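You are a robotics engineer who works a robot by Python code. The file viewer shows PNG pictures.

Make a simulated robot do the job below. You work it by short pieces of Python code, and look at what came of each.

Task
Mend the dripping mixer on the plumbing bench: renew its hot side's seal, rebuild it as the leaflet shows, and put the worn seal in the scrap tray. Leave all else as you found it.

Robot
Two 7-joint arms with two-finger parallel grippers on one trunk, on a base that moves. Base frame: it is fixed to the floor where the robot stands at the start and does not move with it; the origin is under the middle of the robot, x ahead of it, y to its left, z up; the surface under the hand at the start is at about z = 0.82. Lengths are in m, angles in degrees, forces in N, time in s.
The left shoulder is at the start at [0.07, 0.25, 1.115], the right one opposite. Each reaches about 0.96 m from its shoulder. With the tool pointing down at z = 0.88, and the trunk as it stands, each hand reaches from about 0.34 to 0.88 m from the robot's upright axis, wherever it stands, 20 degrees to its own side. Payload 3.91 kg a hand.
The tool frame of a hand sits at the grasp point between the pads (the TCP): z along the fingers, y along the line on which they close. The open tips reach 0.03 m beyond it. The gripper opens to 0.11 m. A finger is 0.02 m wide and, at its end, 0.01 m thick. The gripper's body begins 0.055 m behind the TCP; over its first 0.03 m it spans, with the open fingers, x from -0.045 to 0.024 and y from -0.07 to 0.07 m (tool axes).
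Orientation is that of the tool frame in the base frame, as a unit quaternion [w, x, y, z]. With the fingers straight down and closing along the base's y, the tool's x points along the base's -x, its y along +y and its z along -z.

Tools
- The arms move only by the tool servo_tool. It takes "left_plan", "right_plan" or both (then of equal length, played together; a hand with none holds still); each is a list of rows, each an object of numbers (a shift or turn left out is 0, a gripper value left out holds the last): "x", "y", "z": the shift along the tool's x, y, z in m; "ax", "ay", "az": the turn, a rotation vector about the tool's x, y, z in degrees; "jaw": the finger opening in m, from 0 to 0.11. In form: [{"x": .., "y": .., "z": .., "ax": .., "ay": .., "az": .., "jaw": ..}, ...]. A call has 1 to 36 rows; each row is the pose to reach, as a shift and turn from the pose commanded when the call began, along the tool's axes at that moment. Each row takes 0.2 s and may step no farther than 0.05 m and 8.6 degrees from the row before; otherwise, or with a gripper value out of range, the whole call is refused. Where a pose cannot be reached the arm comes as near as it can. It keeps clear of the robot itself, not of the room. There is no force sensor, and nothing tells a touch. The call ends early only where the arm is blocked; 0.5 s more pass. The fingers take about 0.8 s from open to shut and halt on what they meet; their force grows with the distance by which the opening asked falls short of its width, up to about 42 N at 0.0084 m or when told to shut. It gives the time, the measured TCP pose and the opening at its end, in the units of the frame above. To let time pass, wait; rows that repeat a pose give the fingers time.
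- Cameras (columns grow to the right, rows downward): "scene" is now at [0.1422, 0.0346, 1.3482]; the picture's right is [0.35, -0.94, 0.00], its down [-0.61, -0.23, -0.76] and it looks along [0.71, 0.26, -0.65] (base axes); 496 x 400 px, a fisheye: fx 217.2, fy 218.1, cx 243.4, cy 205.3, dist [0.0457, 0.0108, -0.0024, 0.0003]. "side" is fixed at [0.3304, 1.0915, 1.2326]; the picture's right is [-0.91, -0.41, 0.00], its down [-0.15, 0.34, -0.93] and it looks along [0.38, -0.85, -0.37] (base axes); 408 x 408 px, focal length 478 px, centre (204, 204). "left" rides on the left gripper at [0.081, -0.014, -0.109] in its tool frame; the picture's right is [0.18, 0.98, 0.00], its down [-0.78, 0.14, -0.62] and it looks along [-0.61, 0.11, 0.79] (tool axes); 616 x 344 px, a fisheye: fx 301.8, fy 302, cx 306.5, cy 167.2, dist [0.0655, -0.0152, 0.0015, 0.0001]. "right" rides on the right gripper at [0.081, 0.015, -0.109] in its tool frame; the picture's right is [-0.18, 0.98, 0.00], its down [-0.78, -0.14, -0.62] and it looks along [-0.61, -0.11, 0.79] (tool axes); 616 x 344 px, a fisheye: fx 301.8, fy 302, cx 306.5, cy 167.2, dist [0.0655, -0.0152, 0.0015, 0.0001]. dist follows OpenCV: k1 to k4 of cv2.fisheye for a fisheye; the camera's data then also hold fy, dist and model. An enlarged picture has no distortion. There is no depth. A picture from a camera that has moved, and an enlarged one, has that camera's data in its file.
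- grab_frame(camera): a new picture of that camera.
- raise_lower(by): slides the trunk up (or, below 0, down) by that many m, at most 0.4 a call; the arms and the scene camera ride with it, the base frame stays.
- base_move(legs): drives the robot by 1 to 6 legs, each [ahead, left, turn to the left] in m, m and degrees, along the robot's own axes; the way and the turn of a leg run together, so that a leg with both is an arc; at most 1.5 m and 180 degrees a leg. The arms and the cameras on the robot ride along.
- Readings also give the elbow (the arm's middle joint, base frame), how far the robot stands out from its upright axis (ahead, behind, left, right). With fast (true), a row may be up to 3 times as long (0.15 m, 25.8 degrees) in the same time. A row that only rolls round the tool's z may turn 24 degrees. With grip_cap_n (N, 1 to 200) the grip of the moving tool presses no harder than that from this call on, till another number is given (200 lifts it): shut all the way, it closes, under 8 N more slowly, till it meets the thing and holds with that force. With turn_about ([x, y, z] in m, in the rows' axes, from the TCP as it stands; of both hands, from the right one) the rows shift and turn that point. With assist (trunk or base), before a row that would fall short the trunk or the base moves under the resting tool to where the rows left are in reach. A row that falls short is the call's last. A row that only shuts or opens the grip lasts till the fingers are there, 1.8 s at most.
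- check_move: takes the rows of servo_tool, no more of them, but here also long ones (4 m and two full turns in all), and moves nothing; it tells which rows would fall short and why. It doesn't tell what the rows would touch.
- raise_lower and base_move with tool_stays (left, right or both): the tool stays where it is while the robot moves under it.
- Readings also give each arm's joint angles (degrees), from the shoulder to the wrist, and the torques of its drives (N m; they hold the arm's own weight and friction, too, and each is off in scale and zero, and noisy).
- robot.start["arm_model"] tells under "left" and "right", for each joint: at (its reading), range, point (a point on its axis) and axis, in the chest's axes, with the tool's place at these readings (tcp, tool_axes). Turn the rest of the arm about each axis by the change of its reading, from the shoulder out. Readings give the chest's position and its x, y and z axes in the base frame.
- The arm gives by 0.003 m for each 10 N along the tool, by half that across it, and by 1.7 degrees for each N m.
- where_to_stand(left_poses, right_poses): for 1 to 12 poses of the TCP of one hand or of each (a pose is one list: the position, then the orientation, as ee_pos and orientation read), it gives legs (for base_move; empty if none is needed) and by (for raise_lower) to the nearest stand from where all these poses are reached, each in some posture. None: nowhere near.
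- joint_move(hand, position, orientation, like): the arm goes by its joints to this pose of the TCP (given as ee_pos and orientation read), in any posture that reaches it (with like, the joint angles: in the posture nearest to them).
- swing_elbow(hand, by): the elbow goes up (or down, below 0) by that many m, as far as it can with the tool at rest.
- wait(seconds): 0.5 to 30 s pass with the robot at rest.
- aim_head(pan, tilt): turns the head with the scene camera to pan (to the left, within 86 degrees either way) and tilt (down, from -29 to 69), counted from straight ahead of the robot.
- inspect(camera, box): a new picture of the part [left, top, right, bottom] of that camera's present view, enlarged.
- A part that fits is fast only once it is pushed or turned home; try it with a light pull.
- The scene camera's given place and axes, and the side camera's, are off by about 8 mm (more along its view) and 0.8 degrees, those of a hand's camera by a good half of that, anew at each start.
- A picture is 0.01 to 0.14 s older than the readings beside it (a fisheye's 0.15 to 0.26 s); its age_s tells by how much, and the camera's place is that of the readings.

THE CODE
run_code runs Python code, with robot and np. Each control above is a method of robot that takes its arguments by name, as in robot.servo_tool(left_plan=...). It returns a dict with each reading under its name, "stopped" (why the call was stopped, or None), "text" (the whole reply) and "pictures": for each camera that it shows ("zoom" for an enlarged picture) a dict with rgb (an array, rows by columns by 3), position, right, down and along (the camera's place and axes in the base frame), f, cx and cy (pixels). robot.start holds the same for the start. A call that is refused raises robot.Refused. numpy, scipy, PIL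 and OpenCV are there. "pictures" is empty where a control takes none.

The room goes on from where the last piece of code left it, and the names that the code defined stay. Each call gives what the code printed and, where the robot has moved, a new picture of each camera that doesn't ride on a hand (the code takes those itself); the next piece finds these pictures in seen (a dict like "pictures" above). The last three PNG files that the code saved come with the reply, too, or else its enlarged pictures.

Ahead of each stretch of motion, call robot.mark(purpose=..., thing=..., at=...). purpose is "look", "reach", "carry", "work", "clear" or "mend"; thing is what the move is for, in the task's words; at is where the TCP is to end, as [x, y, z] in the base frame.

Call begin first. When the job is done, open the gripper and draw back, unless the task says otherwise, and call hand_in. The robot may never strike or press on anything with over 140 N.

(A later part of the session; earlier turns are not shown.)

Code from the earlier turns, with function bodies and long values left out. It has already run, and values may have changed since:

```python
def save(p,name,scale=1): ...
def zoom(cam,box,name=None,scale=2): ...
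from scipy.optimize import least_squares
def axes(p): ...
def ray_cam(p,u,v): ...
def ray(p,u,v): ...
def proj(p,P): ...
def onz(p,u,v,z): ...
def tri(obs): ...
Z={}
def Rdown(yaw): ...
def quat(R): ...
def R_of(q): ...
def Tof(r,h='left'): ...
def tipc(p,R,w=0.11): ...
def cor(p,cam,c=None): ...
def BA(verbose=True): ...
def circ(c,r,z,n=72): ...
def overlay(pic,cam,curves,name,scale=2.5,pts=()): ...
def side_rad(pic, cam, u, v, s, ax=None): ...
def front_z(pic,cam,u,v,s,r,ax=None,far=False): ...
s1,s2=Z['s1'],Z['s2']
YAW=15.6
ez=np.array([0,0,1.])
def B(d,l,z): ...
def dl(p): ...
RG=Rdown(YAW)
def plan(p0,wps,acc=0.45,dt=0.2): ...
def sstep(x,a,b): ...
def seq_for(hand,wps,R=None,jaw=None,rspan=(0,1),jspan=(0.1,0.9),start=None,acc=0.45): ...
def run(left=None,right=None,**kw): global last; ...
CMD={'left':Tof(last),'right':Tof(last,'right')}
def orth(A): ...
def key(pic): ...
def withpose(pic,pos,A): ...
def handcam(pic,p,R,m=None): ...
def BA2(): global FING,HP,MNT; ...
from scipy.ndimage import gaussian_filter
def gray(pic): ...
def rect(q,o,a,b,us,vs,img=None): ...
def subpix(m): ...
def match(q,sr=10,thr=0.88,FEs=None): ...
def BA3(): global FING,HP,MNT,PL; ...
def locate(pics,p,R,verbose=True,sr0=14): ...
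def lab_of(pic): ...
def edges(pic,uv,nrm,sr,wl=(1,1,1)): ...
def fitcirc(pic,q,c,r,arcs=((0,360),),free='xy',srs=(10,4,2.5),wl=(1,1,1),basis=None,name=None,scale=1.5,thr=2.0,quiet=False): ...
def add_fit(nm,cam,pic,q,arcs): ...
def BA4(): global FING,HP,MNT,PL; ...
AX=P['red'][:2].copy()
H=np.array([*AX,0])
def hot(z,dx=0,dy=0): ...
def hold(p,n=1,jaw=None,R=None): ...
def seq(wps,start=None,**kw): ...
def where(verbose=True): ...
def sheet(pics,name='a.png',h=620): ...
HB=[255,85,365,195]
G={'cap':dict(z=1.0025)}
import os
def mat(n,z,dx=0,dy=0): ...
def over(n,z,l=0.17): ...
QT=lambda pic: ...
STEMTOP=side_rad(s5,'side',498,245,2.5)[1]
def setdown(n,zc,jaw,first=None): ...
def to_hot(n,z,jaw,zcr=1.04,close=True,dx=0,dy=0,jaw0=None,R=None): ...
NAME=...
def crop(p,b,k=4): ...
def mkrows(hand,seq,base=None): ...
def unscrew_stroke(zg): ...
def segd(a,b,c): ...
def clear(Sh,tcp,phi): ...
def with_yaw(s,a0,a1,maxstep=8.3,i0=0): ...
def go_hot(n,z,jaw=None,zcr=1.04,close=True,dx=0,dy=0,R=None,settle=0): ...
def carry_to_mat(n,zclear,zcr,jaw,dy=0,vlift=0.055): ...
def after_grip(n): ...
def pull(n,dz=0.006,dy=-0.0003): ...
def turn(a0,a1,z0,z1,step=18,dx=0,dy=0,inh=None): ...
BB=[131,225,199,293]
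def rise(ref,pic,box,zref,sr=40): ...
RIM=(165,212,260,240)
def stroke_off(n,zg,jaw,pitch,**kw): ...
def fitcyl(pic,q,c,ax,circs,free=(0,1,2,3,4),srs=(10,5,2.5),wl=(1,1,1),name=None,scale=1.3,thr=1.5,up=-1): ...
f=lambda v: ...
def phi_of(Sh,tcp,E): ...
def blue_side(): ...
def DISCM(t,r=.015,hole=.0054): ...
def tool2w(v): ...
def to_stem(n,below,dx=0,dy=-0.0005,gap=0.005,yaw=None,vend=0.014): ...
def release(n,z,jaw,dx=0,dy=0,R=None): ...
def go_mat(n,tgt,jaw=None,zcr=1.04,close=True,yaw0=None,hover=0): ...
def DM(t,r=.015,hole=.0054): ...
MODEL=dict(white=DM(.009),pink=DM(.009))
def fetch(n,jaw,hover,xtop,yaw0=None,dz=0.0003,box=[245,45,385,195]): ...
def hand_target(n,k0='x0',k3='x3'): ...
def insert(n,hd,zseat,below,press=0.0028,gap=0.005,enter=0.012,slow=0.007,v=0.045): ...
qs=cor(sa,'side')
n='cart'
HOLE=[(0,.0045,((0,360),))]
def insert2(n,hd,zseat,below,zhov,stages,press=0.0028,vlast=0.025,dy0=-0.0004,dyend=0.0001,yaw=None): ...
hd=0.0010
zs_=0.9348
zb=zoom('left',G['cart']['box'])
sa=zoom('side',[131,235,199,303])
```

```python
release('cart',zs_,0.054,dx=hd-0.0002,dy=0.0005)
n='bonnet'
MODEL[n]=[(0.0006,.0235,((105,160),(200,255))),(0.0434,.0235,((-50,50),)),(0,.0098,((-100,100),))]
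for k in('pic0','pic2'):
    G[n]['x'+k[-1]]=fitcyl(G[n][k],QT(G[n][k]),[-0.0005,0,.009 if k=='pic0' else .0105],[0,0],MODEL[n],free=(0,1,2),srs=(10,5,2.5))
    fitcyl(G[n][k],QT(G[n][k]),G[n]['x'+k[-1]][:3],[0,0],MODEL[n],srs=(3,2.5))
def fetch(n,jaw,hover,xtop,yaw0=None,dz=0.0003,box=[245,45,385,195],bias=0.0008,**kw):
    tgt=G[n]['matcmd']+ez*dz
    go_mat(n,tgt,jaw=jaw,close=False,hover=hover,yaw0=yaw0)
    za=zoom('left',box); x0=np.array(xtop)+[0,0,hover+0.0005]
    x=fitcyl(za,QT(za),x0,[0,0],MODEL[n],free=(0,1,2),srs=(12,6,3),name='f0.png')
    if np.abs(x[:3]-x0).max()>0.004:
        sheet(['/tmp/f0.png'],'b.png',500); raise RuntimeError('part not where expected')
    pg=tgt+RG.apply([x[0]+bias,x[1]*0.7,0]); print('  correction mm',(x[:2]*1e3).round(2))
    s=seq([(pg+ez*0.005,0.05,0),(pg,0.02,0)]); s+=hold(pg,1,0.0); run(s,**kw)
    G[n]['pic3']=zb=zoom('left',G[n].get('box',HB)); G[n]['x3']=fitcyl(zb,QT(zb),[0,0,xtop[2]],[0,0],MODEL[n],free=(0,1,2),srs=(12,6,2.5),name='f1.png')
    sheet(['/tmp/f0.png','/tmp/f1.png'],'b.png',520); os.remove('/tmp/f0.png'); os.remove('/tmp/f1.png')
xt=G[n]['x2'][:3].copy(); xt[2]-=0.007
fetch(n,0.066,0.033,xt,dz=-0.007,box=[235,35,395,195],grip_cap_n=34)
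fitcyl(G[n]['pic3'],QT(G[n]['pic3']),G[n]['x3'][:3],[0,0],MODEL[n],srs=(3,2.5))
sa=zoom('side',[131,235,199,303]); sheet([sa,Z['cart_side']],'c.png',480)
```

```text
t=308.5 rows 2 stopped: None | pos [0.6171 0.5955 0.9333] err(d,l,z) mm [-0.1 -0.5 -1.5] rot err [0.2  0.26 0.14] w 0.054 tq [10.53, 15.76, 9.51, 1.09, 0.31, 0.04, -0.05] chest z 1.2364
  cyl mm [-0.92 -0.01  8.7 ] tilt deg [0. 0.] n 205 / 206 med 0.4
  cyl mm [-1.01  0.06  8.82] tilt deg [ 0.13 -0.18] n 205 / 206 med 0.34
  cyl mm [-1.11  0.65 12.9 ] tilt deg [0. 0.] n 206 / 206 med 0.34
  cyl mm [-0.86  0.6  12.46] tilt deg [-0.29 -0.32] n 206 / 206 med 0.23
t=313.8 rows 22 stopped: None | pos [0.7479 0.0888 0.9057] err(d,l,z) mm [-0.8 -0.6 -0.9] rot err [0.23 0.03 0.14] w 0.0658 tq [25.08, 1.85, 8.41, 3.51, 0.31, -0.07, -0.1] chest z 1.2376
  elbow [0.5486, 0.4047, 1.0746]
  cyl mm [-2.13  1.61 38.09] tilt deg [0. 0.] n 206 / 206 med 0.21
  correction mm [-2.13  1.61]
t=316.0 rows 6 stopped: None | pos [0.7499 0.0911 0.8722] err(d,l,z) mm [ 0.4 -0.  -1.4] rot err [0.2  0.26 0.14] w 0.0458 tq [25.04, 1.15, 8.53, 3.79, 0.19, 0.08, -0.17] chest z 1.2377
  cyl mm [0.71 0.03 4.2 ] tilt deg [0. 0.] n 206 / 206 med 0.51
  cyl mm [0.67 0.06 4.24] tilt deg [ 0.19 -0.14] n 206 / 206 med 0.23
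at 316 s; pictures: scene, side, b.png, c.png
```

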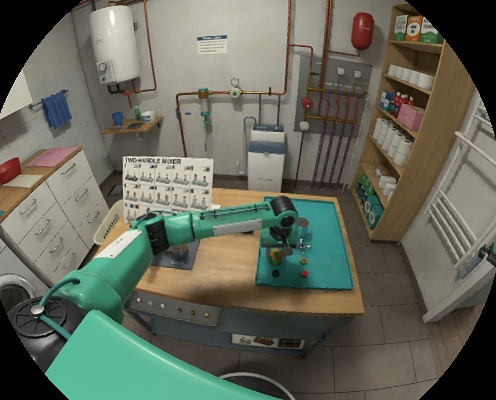

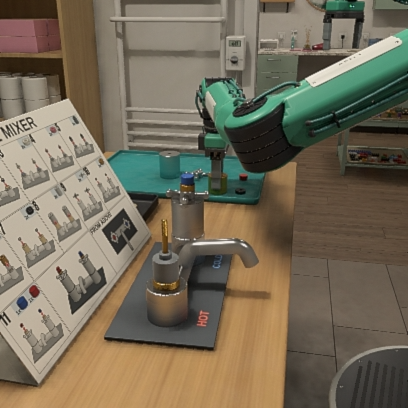

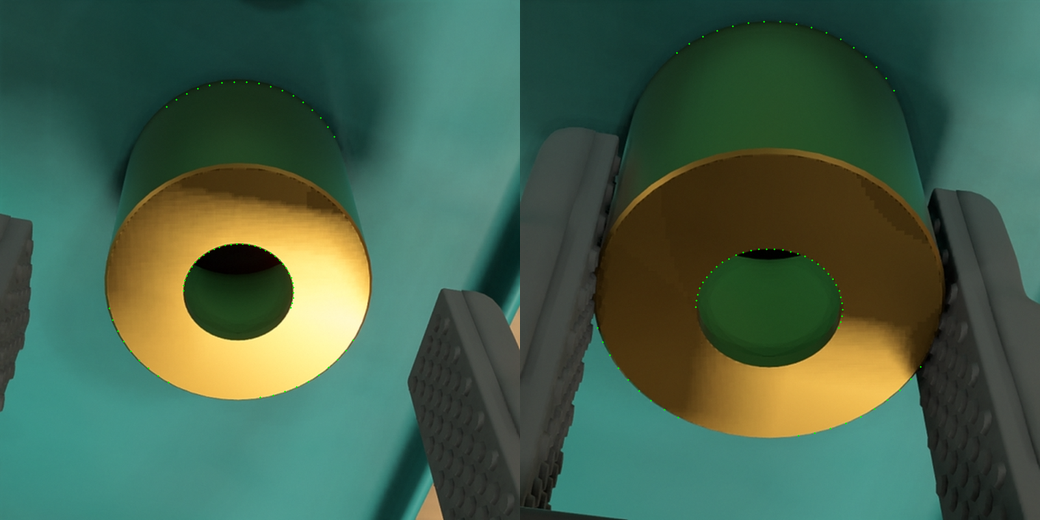

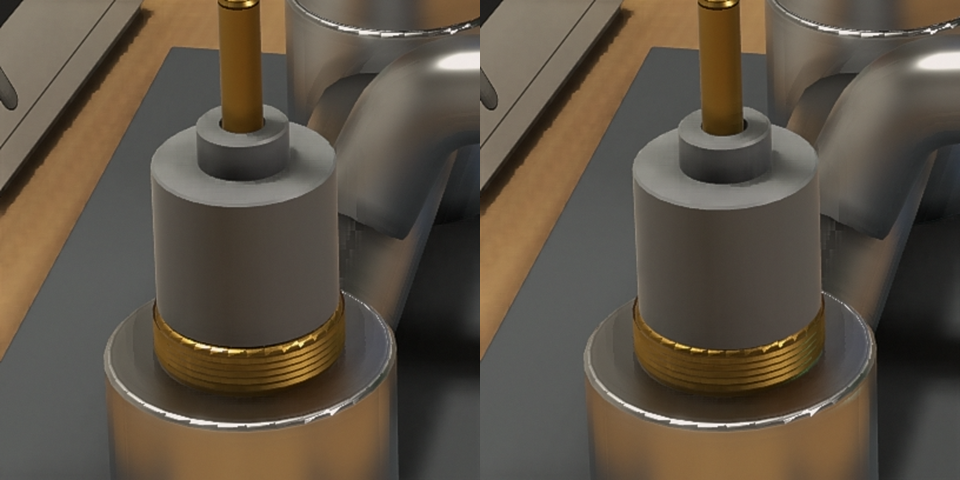

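```python
n='bonnet'; hd=0.0009; ZT=0.9302; G[n]['zseat']=ZT
to_stem(n,0.0482,dx=hd,dy=-0.0004,gap=0.975-STEMTOP-0.0482)
pw,Rw=where(); e=dl(pw-H)[:2]-[hd,0]; assert np.abs(e).max()<0.002,e
c=np.clip(-0.4*e,-0.0005,0.0005)
r=run(seq([(hot(0.961,hd+c[0],-0.0001+c[1]),0.02,0)]))
assert r['left_ee_pos'][2]-0.961<0.0025
s=seq([(hot(0.943,hd,0.0002),0.03,0),(hot(0.9345,hd,0.0002),0.012,0)]); s+=hold(s[-1][0],1); run(s)
pw,Rw=where(); zb=zoom('left',G[n]['box']); x=fitcyl(zb,QT(zb),G[n]['x3'][:3],[0,0],MODEL[n],srs=(5,2.5))
print('bonnet above its tight height mm',(pw[2]-x[2]-0.926)*1e3)
sa=zoom('side',BB); sheet([zb,sa],'b.png',520)
```

```text
t=322.1 rows 27 stopped: None | pos [0.618  0.5943 0.9739] err(d,l,z) mm [ 0.3 -1.  -1.1] rot err [0.08 0.24 0.14] w 0.0458 tq [12.07, 14.47, 10.42, 0.43, 0.16, -0.05, -0.09] chest z 1.2386
  elbow [0.2481, 0.6485, 1.2236] [50.3, 87.3, -59.5, 99.2, 86.7, -81.2, 27.5]
  loc n [58] plate 23 med 0.05 vs reading mm [-0.17  1.84  1.43] [-0.03 -0.09  0.02] sd [0.07 0.08 0.1 ]
  hand (d,l) from axis mm [1.55 0.47] z 0.9753 true-cmd [0.39 1.01 0.33] tilt(d,l,z) [0.09 0.13 0.16]
t=323.2 rows 4 stopped: None | pos [0.6163 0.5946 0.9605] err(d,l,z) mm [-1.  -0.3 -0.5] rot err [0.08 0.24 0.14] w 0.0458 tq [11.56, 15.22, 10.32, 0.15, 0.16, 0.04, -0.06] chest z 1.2386
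t=324.9 rows 8 stopped: None | pos [0.6174 0.5948 0.9354] err(d,l,z) mm [-0.1 -0.9  0.9] rot err [0.08 0.24 0.14] w 0.0458 tq [10.75, 13.03, 9.28, 1.14, 0.73, 0.11, -0.16] chest z 1.239
  loc n [46] plate 22 med 0.06 vs reading mm [0.07 0.89 0.76] [ 0.   -0.06  0.04] sd [0.05 0.07 0.11]
  hand (d,l) from axis mm [1.08 0.13] z 0.9362 true-cmd [ 0.19 -0.02  1.66] tilt(d,l,z) [0.13 0.15 0.18]
  cyl mm [0.59 0.04 4.42] tilt deg [ 0.11 -0.13] n 205 / 206 med 0.3
bonnet above its tight height mm 5.739957748155389
at 325 s; pictures: scene, side, b.png
```

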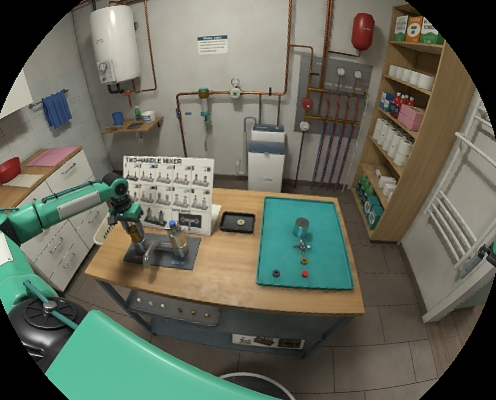

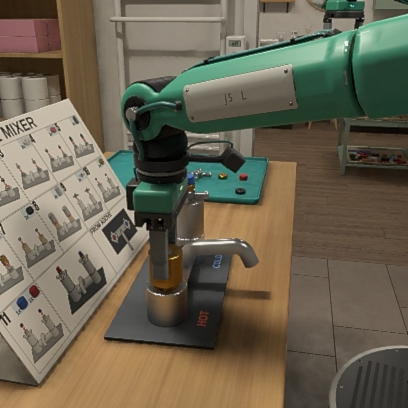

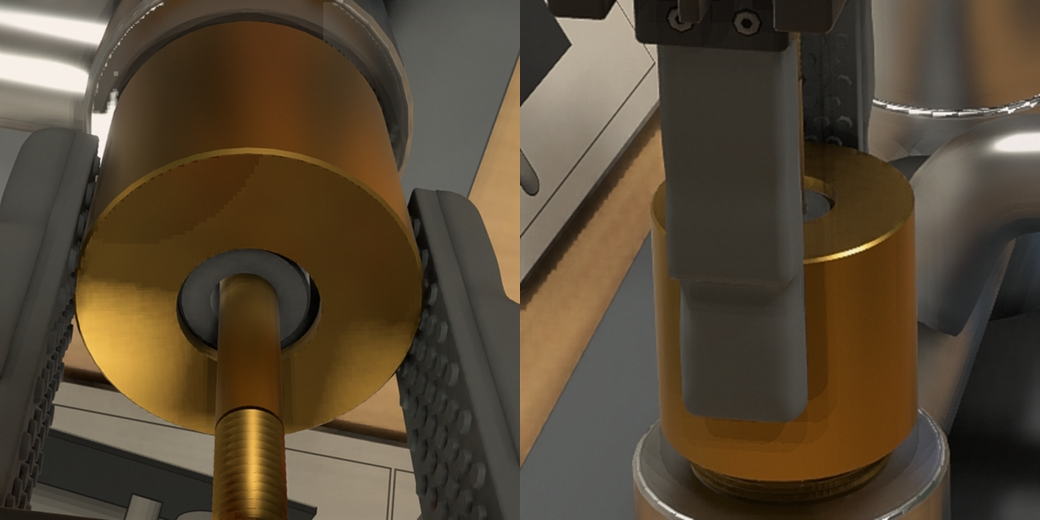

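```python
RIM2=(252,185,302,230)
print('before',rise(Z['bon_side2'],sa,RIM2,0.926,sr=60))
robot.mark(purpose='work',thing='brass bonnet',at=list(H+ez*ZT))
s=turn(0,-190,0.9339,0.9331,step=19,dx=0,dy=0.0001,inh=(0.0009,0))
ck=robot.check_move(left_plan=mkrows('left',s))['text']; assert 'every row' in ck,ck
r=run(s); print(r['left_joint angles'])
sa=zoom('side',BB); print(rise(Z['bon_side2'],sa,RIM2,0.926,sr=60))
zb=zoom('left',G[n]['box']); x=fitcyl(zb,QT(zb),G[n]['x3'][:3],[0,0],MODEL[n],srs=(5,2.5)); sheet([zb,sa],'b.png',480)
```

```text
before (5.96, 0.95)
t=327.6 rows 11 stopped: None | pos [0.6157 0.5953 0.9345] err(d,l,z) mm [ 0.2 -0.   1.4] rot err [-0.11 -0.01  0.02] w 0.0458 tq [8.72, 14.06, 7.69, 0.55, 0.16, 0.24, -0.07] chest z 1.2375
[44.4, 86.2, -58.5, 98.0, 85.2, -76.3, -162.8]
(5.14, 0.94)
  cyl mm [0.54 0.06 4.44] tilt deg [ 0.15 -0.19] n 205 / 206 med 0.26
at 328 s; pictures: scene, side, b.png
```

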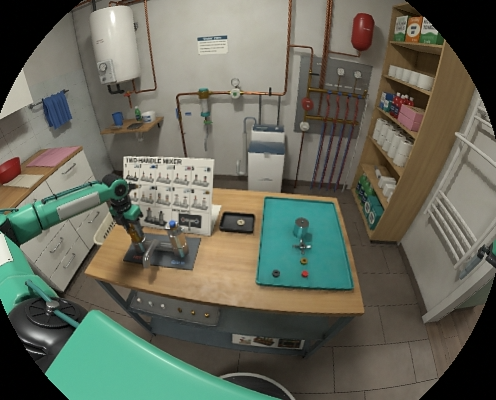

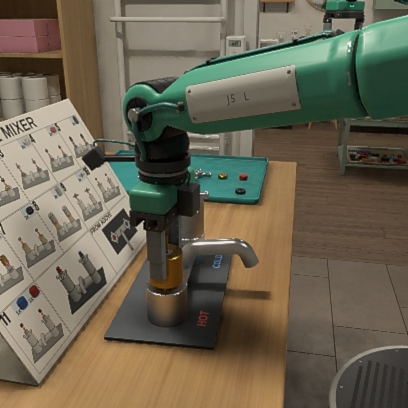

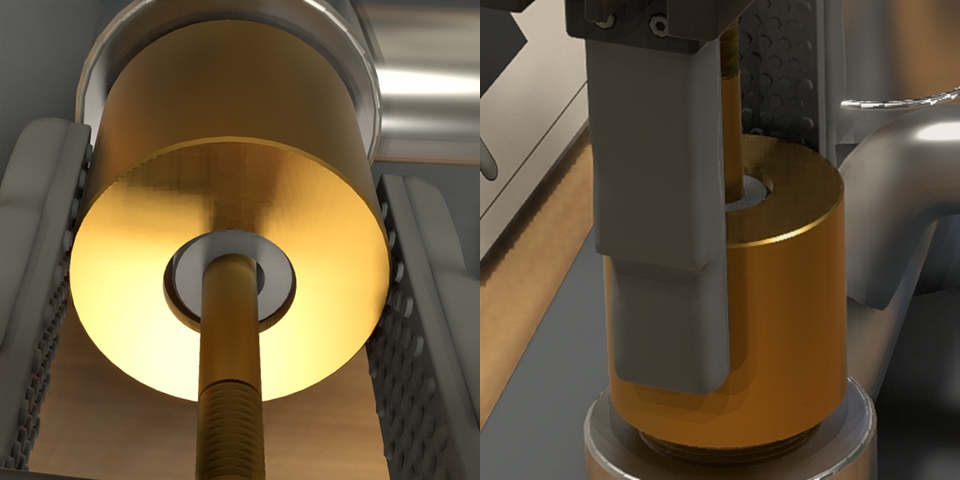

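```python
def stroke_on(n,zg,jaw,pitch,a_from=-190,a0=138,a1=-190,step=21,press=0.0008):
    robot.mark(purpose='work',thing=NAME[n],at=list(H+ez*(zg-pitch*(a0-a1)/360)))
    s=hold(hot(zg-0.0005),1,jaw,R=Rdown(YAW+a_from))+turn(a_from,a0,zg,zg,step=23.5)+hold(hot(zg),1,0.0,R=Rdown(YAW+a0))+turn(a0,a1,zg-0.0002,zg-press-pitch*(a0-a1)/360,step=step)
    ck=robot.check_move(left_plan=mkrows('left',s))['text']; assert 'every row' in ck,ck
    r=run(s); print('  ',r['left_joint angles'])
h=5.14
for i in range(3):
    stroke_on('bonnet',ZT+h/1000+0.0005,0.062,0.0015)
    sa=zoom('side',BB); h2,c_=rise(Z['bon_side2'],sa,RIM2,0.926,sr=60); print('rise',h2,c_); d_=h-h2; h=h2
    if abs(d_-1.37)>0.3: break
zb=zoom('left',G[n]['box']); sheet([zb,sa],'b.png',480)
```

```text
t=335.7 rows 34 stopped: None | pos [0.6162 0.596  0.934 ] err(d,l,z) mm [-0.1  0.8  0.3] rot err [0.11 0.01 0.02] w 0.0465 tq [8.82, 17.72, 7.91, 1.61, 0.87, -0.26, -0.16] chest z 1.243
   [33.8, 85.1, -47.4, 97.7, 83.9, -77.1, -162.9]
rise 3.74 0.97
t=344.2 rows 34 stopped: None | pos [0.6154 0.5944 0.9327] err(d,l,z) mm [-1.3 -0.6  0.4] rot err [ 0.11  0.12 -0.21] w 0.0465 tq [9.63, 17.7, 8.57, 2.19, 0.94, 0.06, -0.13] chest z 1.2431
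   [29.3, 84.7, -42.5, 97.7, 83.3, -77.5, -163.1]
rise 2.36 0.94
t=352.5 rows 34 stopped: None | pos [0.6163 0.5951 0.9323] err(d,l,z) mm [-0.2 -0.1  1.4] rot err [ 0.    0.   -0.21] w 0.0465 tq [8.71, 18.96, 7.72, 1.29, 0.68, -0.29, -0.19] chest z 1.2413
   [30.0, 84.8, -43.4, 97.6, 83.7, -77.2, -163.2]
rise 0.98 0.97
at 352 s; pictures: scene, side, b.png
```

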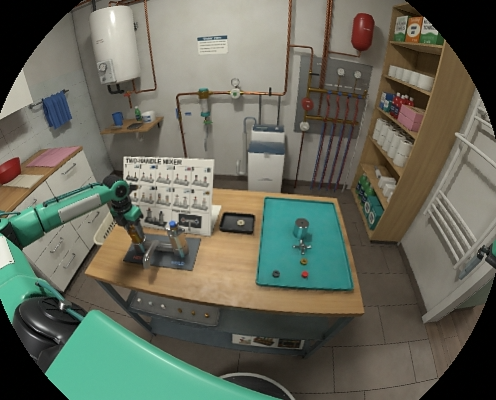

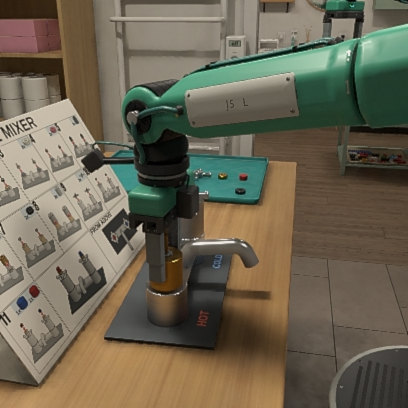

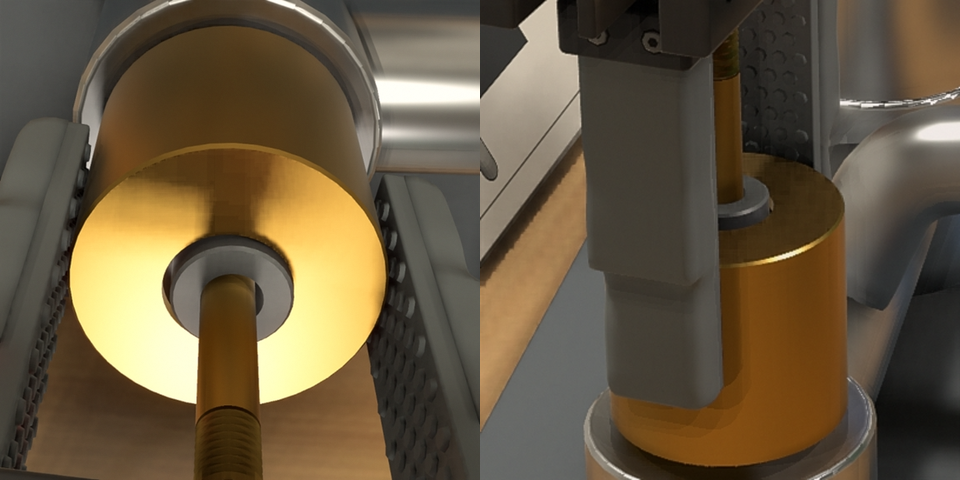

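```python
zg=ZT+0.0014
robot.mark(purpose='work',thing='brass bonnet',at=list(H+ez*ZT))
s=hold(hot(zg-0.0005),1,0.062,R=Rdown(YAW-190))+turn(-190,138,zg,zg,step=23.5)+hold(hot(zg),1,0.0,R=Rdown(YAW+138))+turn(138,-84,zg-0.0002,zg-0.0017,step=21)
r=run(s,grip_cap_n=28); a=-84
for i in range(5):
    if abs(r['left_joint torques'][6])>0.55: break
    r=run(turn(a,a-14,zg-0.0017,zg-0.0017,step=14)); a-=14
    print('   yaw',a,'J7',r['left_joint angles'][6])
sa=zoom('side',BB); print(a,rise(Z['bon_side2'],sa,RIM,0.926,sr=30)); sheet([sa,Z['bon_side2']],'b.png',560)
```

```text
t=360.1 rows 29 stopped: None | pos [0.616  0.5949 0.9308] err(d,l,z) mm [-0.5 -0.2  0.9] rot err [-0.13  0.22 -0.16] w 0.0467 tq [9.91, 16.69, 8.97, 1.67, 0.8, 0.27, -0.09] chest z 1.244
t=360.8 rows 2 stopped: None | pos [0.6161 0.5949 0.9308] err(d,l,z) mm [-0.5 -0.3  0.9] rot err [-0.01  0.16  0.1 ] w 0.0467 tq [10.31, 18.11, 8.73, 1.47, 0.31, 0.05, -0.12] chest z 1.244
   yaw -98 J7 -71.0
t=361.5 rows 2 stopped: None | pos [0.6161 0.5949 0.9307] err(d,l,z) mm [-0.5 -0.3  0.8] rot err [-0.15  0.17  0.08] w 0.0467 tq [9.71, 18.59, 8.56, 1.36, 0.52, 0.07, -0.29] chest z 1.244
   yaw -112 J7 -85.1
t=362.2 rows 2 stopped: None | pos [0.6159 0.5947 0.9305] err(d,l,z) mm [-0.7 -0.4  0.6] rot err [ 0.09  0.07 -0.06] w 0.0463 tq [10.05, 18.46, 8.38, 1.78, 0.52, 0.15, -0.18] chest z 1.244
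   yaw -126 J7 -99.1
t=363.0 rows 2 stopped: None | pos [0.6159 0.5946 0.9303] err(d,l,z) mm [-0.7 -0.5  0.4] rot err [ 0.05 -0.1   1.12] w 0.0462 tq [11.63, 17.92, 9.75, 2.37, 0.26, 0.16, -0.76] chest z 1.2439
   yaw -140 J7 -112.0
-140 (-0.11, 0.26)
at 363 s; pictures: scene, side, b.png
```

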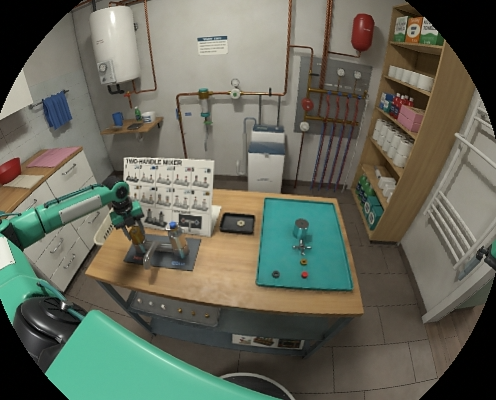

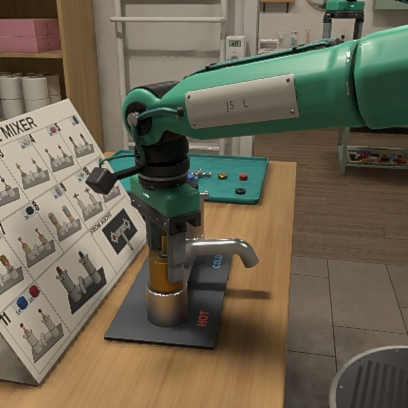

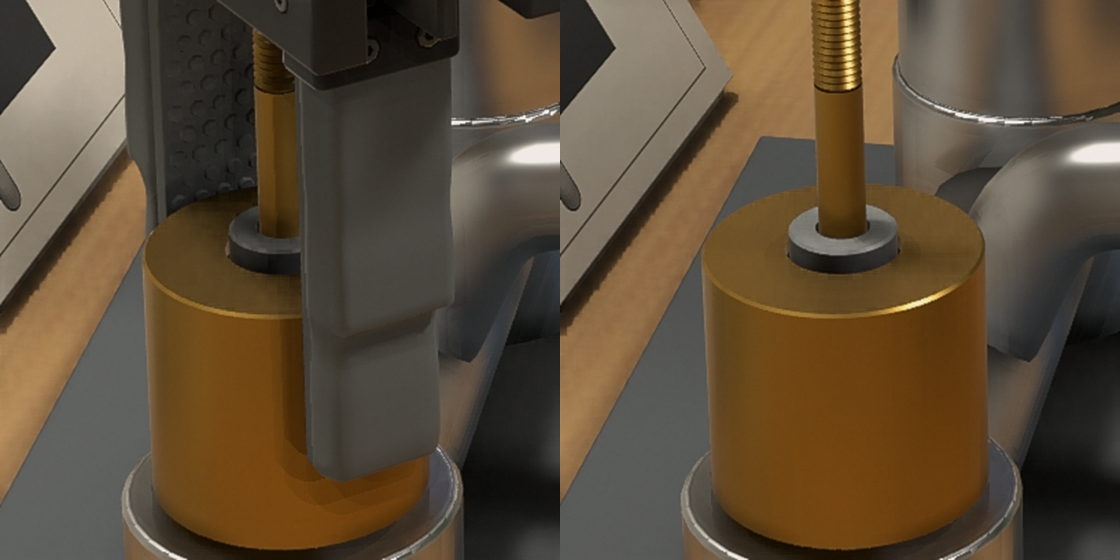

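```python
print(rise(Z['bon_side2'],sa,(112,195,200,236),0.926,sr=30))
n='ring'
MODEL[n]=[(0.0005,.013,((105,160),(200,255))),(.008,.013,((-55,55),)),(0,.0054,((0,360),))]
for k in('pic1','pic2'):
    G[n]['x'+k[-1]]=fitcyl(G[n][k],QT(G[n][k]),[-0.0005,0,.0222],[0,0],MODEL[n],free=(0,1,2),srs=(10,5,2.5),thr=0.8)
G[n]['x0']=G[n]['x1']
release('bonnet',ZT+0.0008,0.064,R=Rdown(YAW-139))
def go_mat(n,tgt,jaw=None,zcr=1.04,close=True,yaw0=None,hover=0):
    p=CMD['left'][0]
    robot.mark(purpose='reach',thing=NAME[n],at=list(tgt))
    ztop=max(tgt[2]+0.075,0.945,tgt[2]+hover+0.04)
    s=seq([(np.array([p[0],p[1],zcr]),0.12,0.018),(over(n,zcr),0.24,0.08),(np.array([tgt[0],tgt[1],ztop]),0.24,0.04),(tgt+ez*(0.012+hover),0.1,0),(tgt+ez*hover,0.018,0)],jaw=jaw,jspan=(0.3,1))
    if yaw0 is not None:
        k=len(s); m=min(k-2,int(np.ceil(abs(yaw0)/8.3))+3); s=s[:1]+with_yaw(s[1:1+m],yaw0,0)+[(q_,RG,j) for q_,R_,j in s[1+m:]]
    if close: s+=hold(s[-1][0],1,0.0)
    ck=robot.check_move(left_plan=mkrows('left',s))['text']; assert 'every row' in ck,ck
    r=run(s); print('  elbow',r['left_elbow'])
fetch(n,0.044,0.016,G[n]['x2'][:3],yaw0=-139,dz=0.0010,grip_cap_n=25)
sa=zoom('side',BB); print(rise(Z['bon_side2'],sa,RIM,0.926,sr=30),rise(Z['bon_side2'],sa,(168,165,245,185),0.929,sr=20)); sheet([sa,Z['bon_side2']],'c.png',480)
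```

```text
(-0.1, 0.87)
  cyl mm [-0.16 -0.2  20.71] tilt deg [0. 0.] n 290 / 291 med 0.7
  cyl mm [ 0.43 -0.15 20.78] tilt deg [0. 0.] n 291 / 291 med 0.59
t=363.7 rows 2 stopped: None | pos [0.6145 0.5949 0.9307] err(d,l,z) mm [-2.   0.2 -0.3] rot err [0.   0.   0.02] w 0.0642 tq [11.17, 19.98, 9.42, 0.75, 0.25, -0.08, -0.17] chest z 1.244
t=369.2 rows 23 stopped: None | pos [0.6944 0.0753 0.8735] err(d,l,z) mm [-0.9  0.8 -0.2] rot err [ 0.26 -0.2   0.03] w 0.0436 tq [22.11, 1.56, 8.45, 4.8, 0.33, 0.02, -0.13] chest z 1.2417
  elbow [0.5212, 0.4046, 1.0253]
  cyl mm [-0.26  1.79 37.97] tilt deg [0. 0.] n 291 / 291 med 0.41
  correction mm [-0.26  1.79]
t=371.3 rows 4 stopped: None | pos [0.6945 0.0764 0.8582] err(d,l,z) mm [0.  0.6 0.5] rot err [0.21 0.14 0.03] w 0.0246 tq [22.41, 1.92, 8.49, 4.7, 0.3, 0.07, -0.15] chest z 1.2417
  cyl mm [ 0.66 -0.2  21.63] tilt deg [0. 0.] n 281 / 291 med 0.65
(-0.17, 0.96) (0.17, 0.95)
at 371 s; pictures: scene, side, b.png, c.png
```

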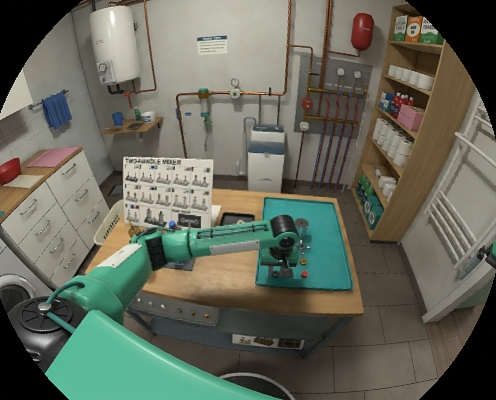

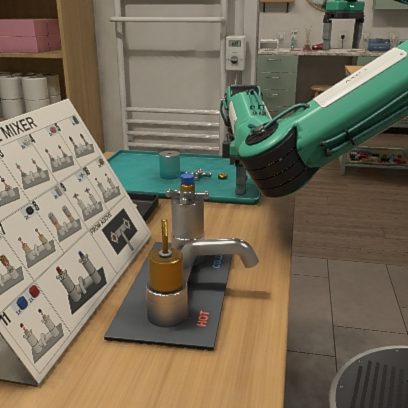

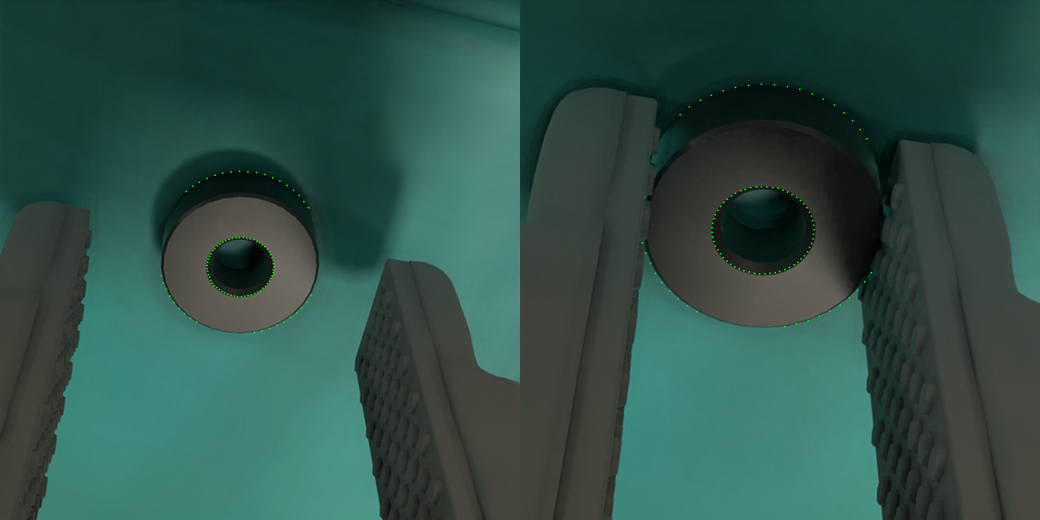

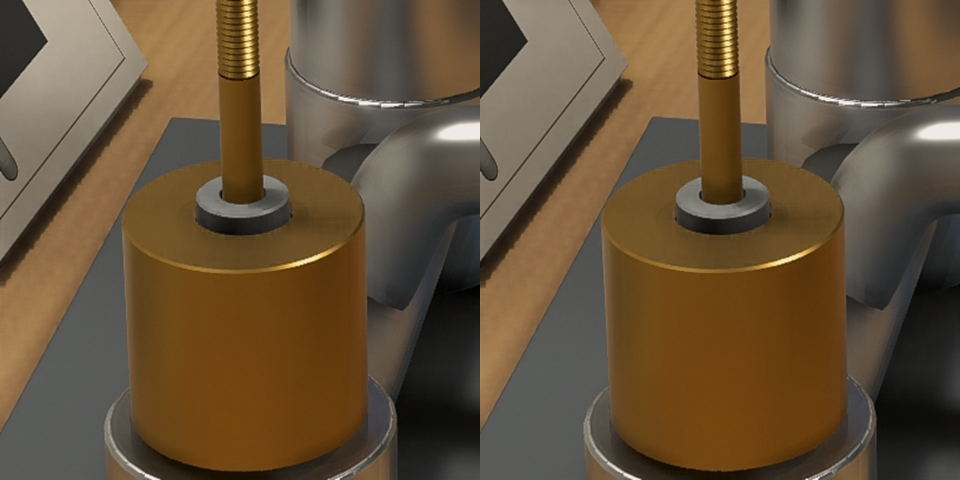

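```python
PM=[(0.0005,.013,((105,150),(210,255))),(.008,.013,((-55,55),)),(0,.0054,((-100,100),))]
for k in('pic0','pic3'): G[n]['x'+k[-1]]=fitcyl(G[n][k],QT(G[n][k]),[0,0,.0215],[0,0],PM,free=(0,1,2),srs=(10,5,2.5),thr=0.8)
hd,zs_=hand_target('ring'); print(hd,zs_); assert abs(hd)<0.0015 and abs(zs_-0.9612)<0.0015
insert('ring',hd,zs_,zs_-0.9301)
zb=zoom('left',HB); sa=zoom('side',[131,215,199,283]); sheet([zb,sa],'b.png',420)
n='shroud'
MODEL[n]=[(0.0006,.0273,((105,255),)),(0.0625,.0273,((-45,45),)),(0,.0045,((0,360),))]
for k in('pic1','pic2'):
    G[n]['x'+k[-1]]=fitcyl(G[n][k],QT(G[n][k]),[-0.0004,0,.0025],[0,0],MODEL[n],free=(0,1,2),srs=(12,5,2.5))
    fitcyl(G[n][k],QT(G[n][k]),G[n]['x'+k[-1]][:3],[0,0],MODEL[n],srs=(3,2.5))
G[n]['x0']=fitcyl(G[n]['pic0'],QT(G[n]['pic0']),[-0.0004,0,.0025],[0,0],[(0.0006,.0273,((105,160),(200,255))),(0.0625,.0273,((-45,45),))],free=(0,1,2),srs=(8,5,2.5))
```

```text
cyl mm [-0.52 -0.1  21.48] tilt deg [0. 0.] n 197 / 201 med 0.42
  cyl mm [ 0.45 -0.09 22.08] tilt deg [0. 0.] n 199 / 201 med 0.38
0.00029115284311462253 0.9611926513094629
t=376.2 rows 21 stopped: None | pos [0.6161 0.5949 1.0151] err(d,l,z) mm [-0.7  0.1  0. ] rot err [0.1  0.13 0.03] w 0.0246 tq [10.24, 15.47, 9.33, 0.2, 0.29, 0.03, -0.05] chest z 1.2452
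  elbow [0.2465, 0.6487, 1.2322] [49.3, 88.0, -53.8, 100.0, 87.9, -85.7, 27.3]
  loc n [67] plate 22 med 0.04 vs reading mm [ 1.58  0.4  -0.28] [-0.06  0.03  0.01] sd [0.11 0.11 0.11]
  hand (d,l) from axis mm [ 1.18 -0.3 ] z 1.0148 true-cmd [ 0.83  0.34 -0.27] tilt(d,l,z) [0.08 0.15 0.04]
t=377.5 rows 5 stopped: None | pos [0.6162 0.5956 0.9976] err(d,l,z) mm [-0.1  0.6 -0.5] rot err [0.1  0.13 0.03] w 0.0246 tq [10.79, 15.25, 9.74, 0.34, 0.21, 0.01, -0.06] chest z 1.2452
t=379.4 rows 9 stopped: None | pos [0.6157 0.596  0.9619] err(d,l,z) mm [-0.8  0.9  3.5] rot err [0.11 0.02 0.03] w 0.0246 tq [8.4, 13.75, 7.26, 0.2, 0.37, -0.07, -0.11] chest z 1.2438
  loc n [57] plate 22 med 0.05 vs reading mm [ 1.12 -1.11 -0.46] [-0.03  0.12  0.03] sd [0.06 0.07 0.09]
  hand (d,l) from axis mm [ 0.24 -0.47] z 0.9614 true-cmd [ 0.08 -0.46  3.04] tilt(d,l,z) [0.12 0.1  0.06]
  above seat mm 0.24
  cyl mm [-0.94  0.07  2.71] tilt deg [0. 0.] n 300 / 300 med 0.63
  cyl mm [-0.3  -0.    2.15] tilt deg [-0.56  0.11] n 300 / 300 med 0.36
  cyl mm [-0.83  0.72  1.24] tilt deg [0. 0.] n 300 / 300 med 0.65
  cyl mm [-0.1   0.64  0.62] tilt deg [-0.62  0.07] n 300 / 300 med 0.37
  cyl mm [-0.31  0.02  1.97] tilt deg [0. 0.] n 101 / 101 med 0.49
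at 379 s; pictures: scene, side, b.png
```

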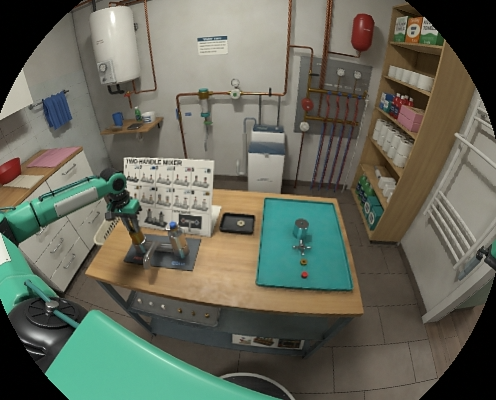

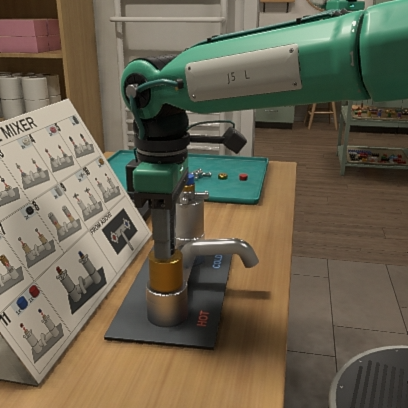

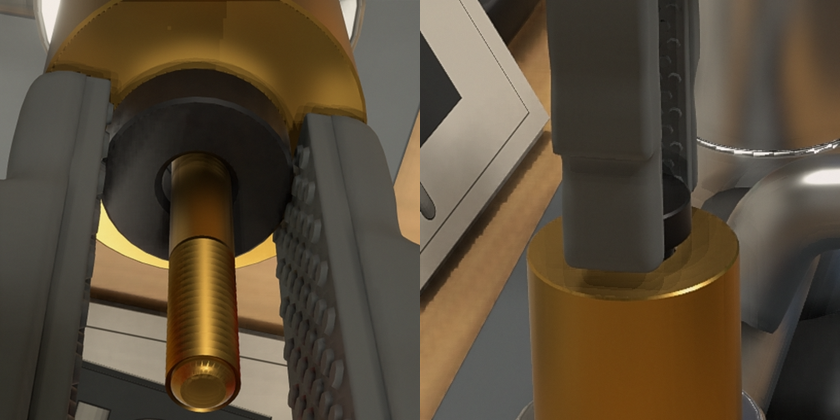

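```python
release('ring',zs_+0.0002,0.044,dx=hd,dy=0.0005)
n='shroud'; G[n]['x0']=G[n]['x1']
xt=G[n]['x2'][:3].copy(); xt[2]+=0.001
fetch(n,0.076,0.036,xt,dz=0.001,box=[225,25,405,205],bias=0.0012)
fitcyl(G[n]['pic3'],QT(G[n]['pic3']),G[n]['x3'][:3],[0,0],MODEL[n],srs=(3,2.5))
print(hand_target(n))
sa=zoom('side',[131,215,199,283]); sheet([sa,Z['ring_side']],'c.png',480)
```

```text
t=380.1 rows 2 stopped: None | pos [0.6159 0.5957 0.9608] err(d,l,z) mm [-0.7  0.1 -0.6] rot err [0.1  0.13 0.03] w 0.0438 tq [10.32, 16.33, 9.59, 0.66, 0.32, 0.05, -0.09] chest z 1.2447
t=385.7 rows 23 stopped: None | pos [0.9102 0.0297 0.9259] err(d,l,z) mm [-0.3 -1.2 -2.3] rot err [0.32 0.16 0.03] w 0.0757 tq [30.4, -1.28, 5.94, 3.98, 0.25, 0.01, -0.07] chest z 1.2416
  elbow [0.6033, 0.2447, 1.1251]
  cyl mm [-0.25  2.38 37.89] tilt deg [0. 0.] n 300 / 300 med 0.27
  correction mm [-0.25  2.38]
t=388.0 rows 6 stopped: None | pos [0.9072 0.0315 0.8909] err(d,l,z) mm [-1.8 -0.3 -1.3] rot err [0.23 0.03 0.03] w 0.0545 tq [30.56, -1.57, 5.62, 3.76, 0.28, -0.06, -0.11] chest z 1.2417
  cyl mm [-1.   -0.09  2.44] tilt deg [0. 0.] n 292 / 300 med 0.43
  cyl mm [-1.02 -0.07  2.55] tilt deg [-0.27  0.1 ] n 295 / 300 med 0.35
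(np.float64(-0.00039640818623142265), np.float64(0.9452120302308629))
at 388 s; pictures: scene, side, b.png, c.png
```

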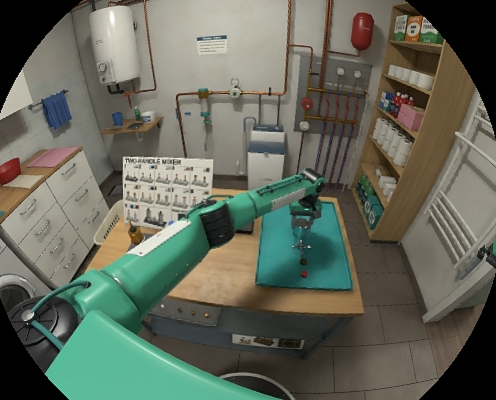

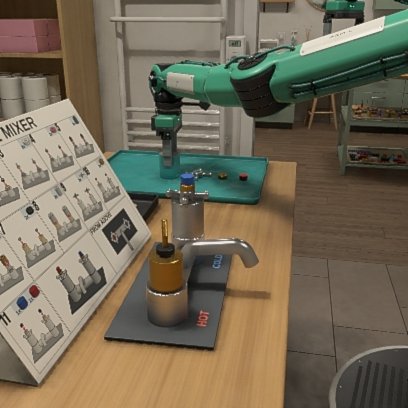

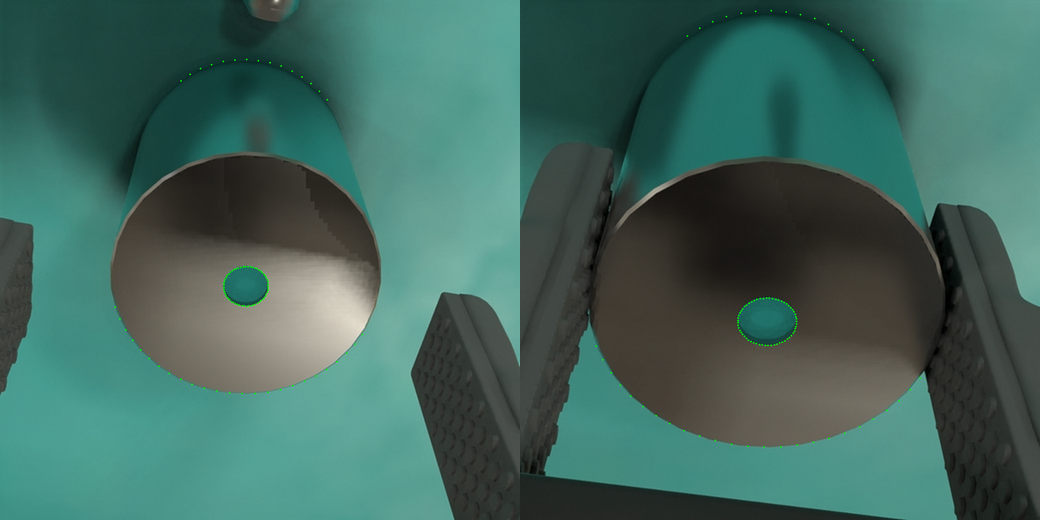

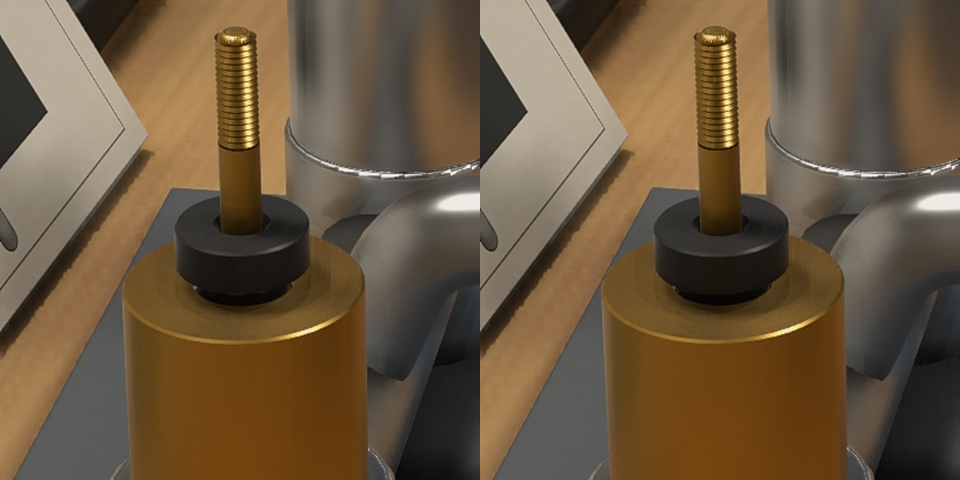

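```python
hd,zs_=hand_target('shroud')
insert2('shroud',hd,zs_,zs_-0.8801,0.998,[[(0.976,0.018)]],vlast=0.035)
zb=zoom('left',G['shroud']['box']); sa=zoom('side',[120,215,215,310]); sheet([zb,sa],'b.png',480)
n='handle'
MODEL[n]=[(0.0006,.013,((110,250),)),(0,.0054,((0,360),))]
for k in('pic1','pic2'):
    G[n]['x'+k[-1]]=fitcyl(G[n][k],QT(G[n][k]),[-0.0004,0,.0174],[0,0],MODEL[n],free=(0,1,2),srs=(8,4,2),name=k+'.png')
sheet(['/tmp/pic1.png','/tmp/pic2.png'],'c.png',520)
for k in(1,2): os.remove('/tmp/pic%d.png'%k)
```

```text
t=394.5 rows 29 stopped: None | pos [0.6147 0.5949 0.9987] err(d,l,z) mm [-1.4  0.5  0.7] rot err [0.11 0.02 0.03] w 0.0545 tq [11.62, 14.25, 10.2, 0.21, 0.19, -0.05, -0.1] chest z 1.2411
  elbow [0.2493, 0.6481, 1.2291] [51.7, 88.1, -58.4, 100.1, 87.5, -83.6, 27.5]
  loc n [52] plate 22 med 0.04 vs reading mm [ 1.2   1.13 -0.48] [-0.03  0.08  0.03] sd [0.09 0.11 0.13]
  hand (d,l) from axis mm [-0.34  0.88] z 0.9982 true-cmd [-0.29  1.24  0.22] tilt(d,l,z) [0.11 0.07 0.06]
t=396.4 rows 7 stopped: None | pos [0.6162 0.595  0.9758] err(d,l,z) mm [ 0.1  0.4 -0.2] rot err [0.21 0.14 0.03] w 0.0545 tq [11.47, 12.75, 10.53, 0.87, 0.28, 0.85, -0.14] chest z 1.2413
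t=398.0 rows 8 stopped: None | pos [0.6145 0.5958 0.946 ] err(d,l,z) mm [-1.4  0.9  3.6] rot err [0.1  0.13 0.03] w 0.0545 tq [8.78, 12.12, 7.58, 0.43, 0.22, 0.8, -0.13] chest z 1.2416
  loc n [50] plate 22 med 0.07 vs reading mm [ 1.01 -0.89  0.52] [0.03 0.02 0.07] sd [0.05 0.07 0.09]
  hand (d,l) from axis mm [-1.02 -0.1 ] z 0.9465 true-cmd [-0.55 -0.36  4.11] tilt(d,l,z) [0.16 0.1  0.09]
  above seat mm 1.31
  cyl mm [-3.31  0.42 21.  ] tilt deg [0. 0.] n 239 / 250 med 0.39
  cyl mm [-1.92  0.61 18.56] tilt deg [0. 0.] n 237 / 250 med 0.69
at 398 s; pictures: scene, side, b.png, c.png
```

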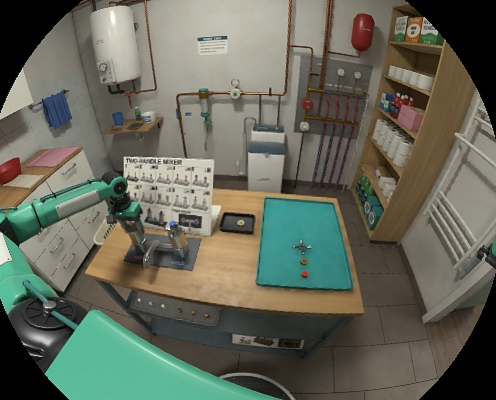

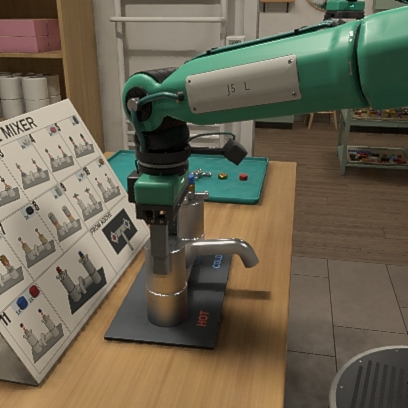

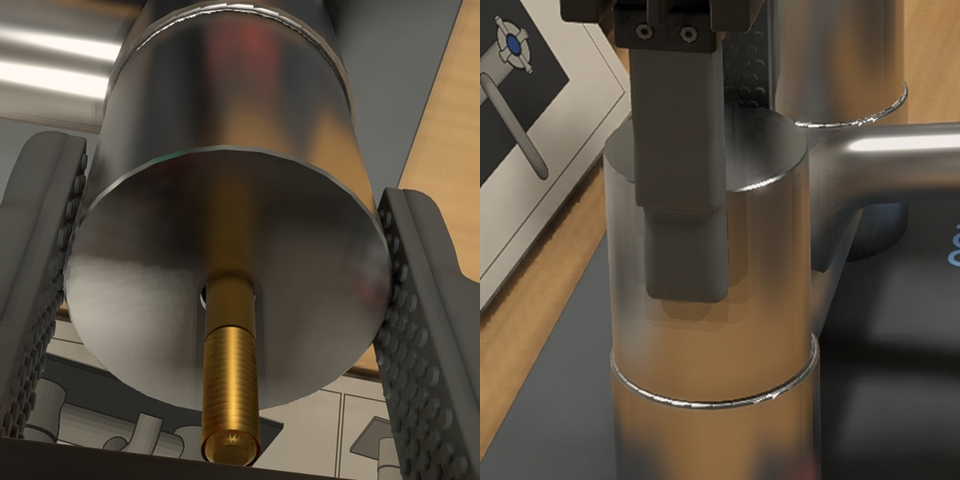

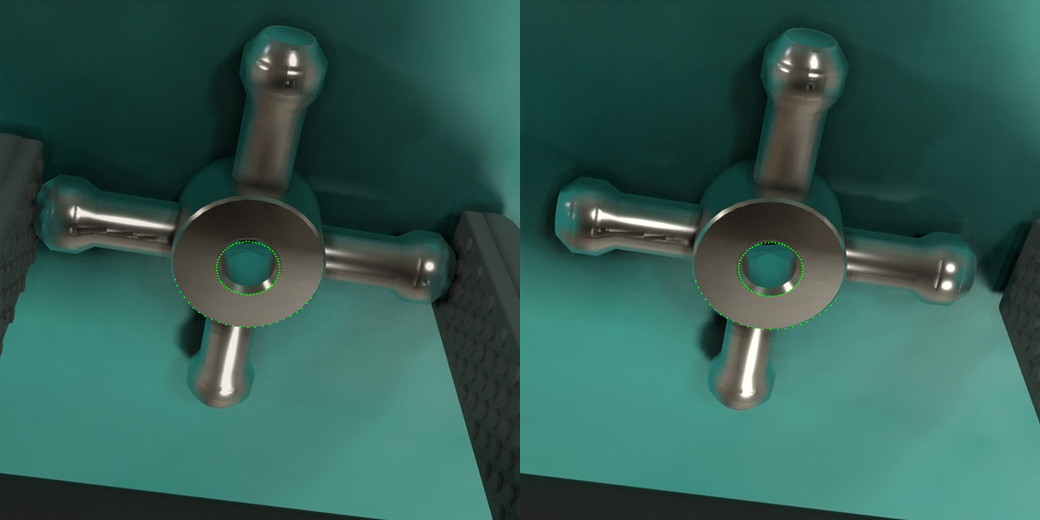

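```python
release('shroud',zs_+0.0005,0.076,dx=hd-0.0003,dy=0.0004)
n='handle'
def relpose(refpic,xref,pic,guess):
    """place of the handle's hub top in pic, by matching against refpic where it is at xref (tool frame); arms lie 7.5 mm under the top"""
    g=np.arange(-100,101)*0.0004; U,V=np.meshgrid(g,g); a_,b_=np.array([1.,0,0]),np.array([0,1.,0])
    def patches(p_,x):
        q=QT(p_); lab=lab_of(p_)
        return [rect(q,np.array(x)+[0,0,dz],a_,b_,g,g,lab) for dz in(0,0.0075)]
    mh=(np.hypot(U,V)<0.0138); ma=((np.abs(U)<0.0075)|(np.abs(V)<0.0075))&(np.hypot(U,V)>0.019)&(np.hypot(U,V)<0.0345)
    def feat(ps,sg):
        out=[]
        for p_,m_ in zip(ps,(mh,ma)):
            f=gaussian_filter(p_,(sg,sg,0))-gaussian_filter(p_,(sg*4,sg*4,0)); f=f[m_].ravel(); out.append(f/np.sqrt((f**2).mean()))
        return np.concatenate(out)
    x=np.array(guess,float); pr=patches(refpic,xref)
    for sg in(4,2,1):
        fr=feat(pr,sg); s=least_squares(lambda v: feat(patches(pic,x+v*1e-3),sg)-fr,np.zeros(3),diff_step=None,loss='soft_l1',f_scale=0.5,jac=lambda v:np.stack([(feat(patches(pic,x+(v+0.1*e_)*1e-3),sg)-feat(patches(pic,x+(v-0.1*e_)*1e-3),sg))/0.2 for e_ in np.eye(3)],1),max_nfev=15); x=x+s.x*1e-3
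    print('  rel mm',(x*1e3).round(2),'rms',round(float(np.sqrt((s.fun**2).mean())),2)); return x
p0,_=G[n]['pose']; X0=np.array([dl(p0-H)[0],-dl(p0-H)[1]*0,p0[2]-0.9589]); print(X0)
X1=relpose(G[n]['pic0'],X0,G[n]['pic1'],X0)
X1h=fitcyl(G[n]['pic1'],QT(G[n]['pic1']),X0,[0,0],[(0.0006,.013,((110,250),))],free=(0,1),srs=(8,4,2)); X0h=fitcyl(G[n]['pic0'],QT(G[n]['pic0']),X0,[0,0],[(0.0006,.013,((110,150),(210,250)))],free=(0,1),srs=(5,3,2))
X2=relpose(G[n]['pic1'],X1h[:3],G[n]['pic2'],X1h[:3])
tgt=G[n]['matcmd']+ez*0.0005
go_mat(n,tgt,jaw=0.09,close=False,hover=0.018)
za=zoom('left',[215,25,405,215]); xh=relpose(G[n]['pic1'],X1h[:3],za,X2+[0,0.001,0.0185])
sa=zoom('side',[131,203,199,271]); sb=zoom('side',[131,262,199,330]); sheet([sa,Z['shroud_side'],sb,s2],'c.png',400); sheet([za],'b.png',450)
print('shroud top',rise(Z['shroud_side'],sa,(150,285,260,315),0.943,sr=20),'shroud foot',rise(s2,sb,(160,185,260,210),0.880,sr=10))
```

```text
t=399.1 rows 2 stopped: None | pos [0.6159 0.5945 0.9448] err(d,l,z) mm [-0.1 -1.  -0.9] rot err [0.1  0.13 0.03] w 0.0764 tq [10.89, 14.9, 9.6, 0.97, 0.24, -0.13, -0.07] chest z 1.2417
[-0.0004  0.      0.0174]
  rel mm [-5.4   2.4  30.52] rms 1.21
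  cyl mm [-0.59 -0.14 17.42] tilt deg [0. 0.] n 68 / 70 med 0.38
  cyl mm [-0.49 -0.05 17.42] tilt deg [0. 0.] n 40 / 40 med 0.18
  rel mm [-0.89  0.1  17.29] rms 0.25
t=405.0 rows 25 stopped: None | pos [0.8378 0.0112 0.8766] err(d,l,z) mm [-0.1  0.5 -0.7] rot err [0.11 0.02 0.03] w 0.0906 tq [28.19, -1.38, 7.48, 4.21, 0.28, 0.03, -0.11] chest z 1.243
  elbow [0.5843, 0.2841, 1.0801]
  rel mm [-0.63  0.5  35.61] rms 0.79
shroud top (0.16, 0.95) shroud foot (-0.16, 0.85)
at 405 s; pictures: scene, side, c.png, b.png
```

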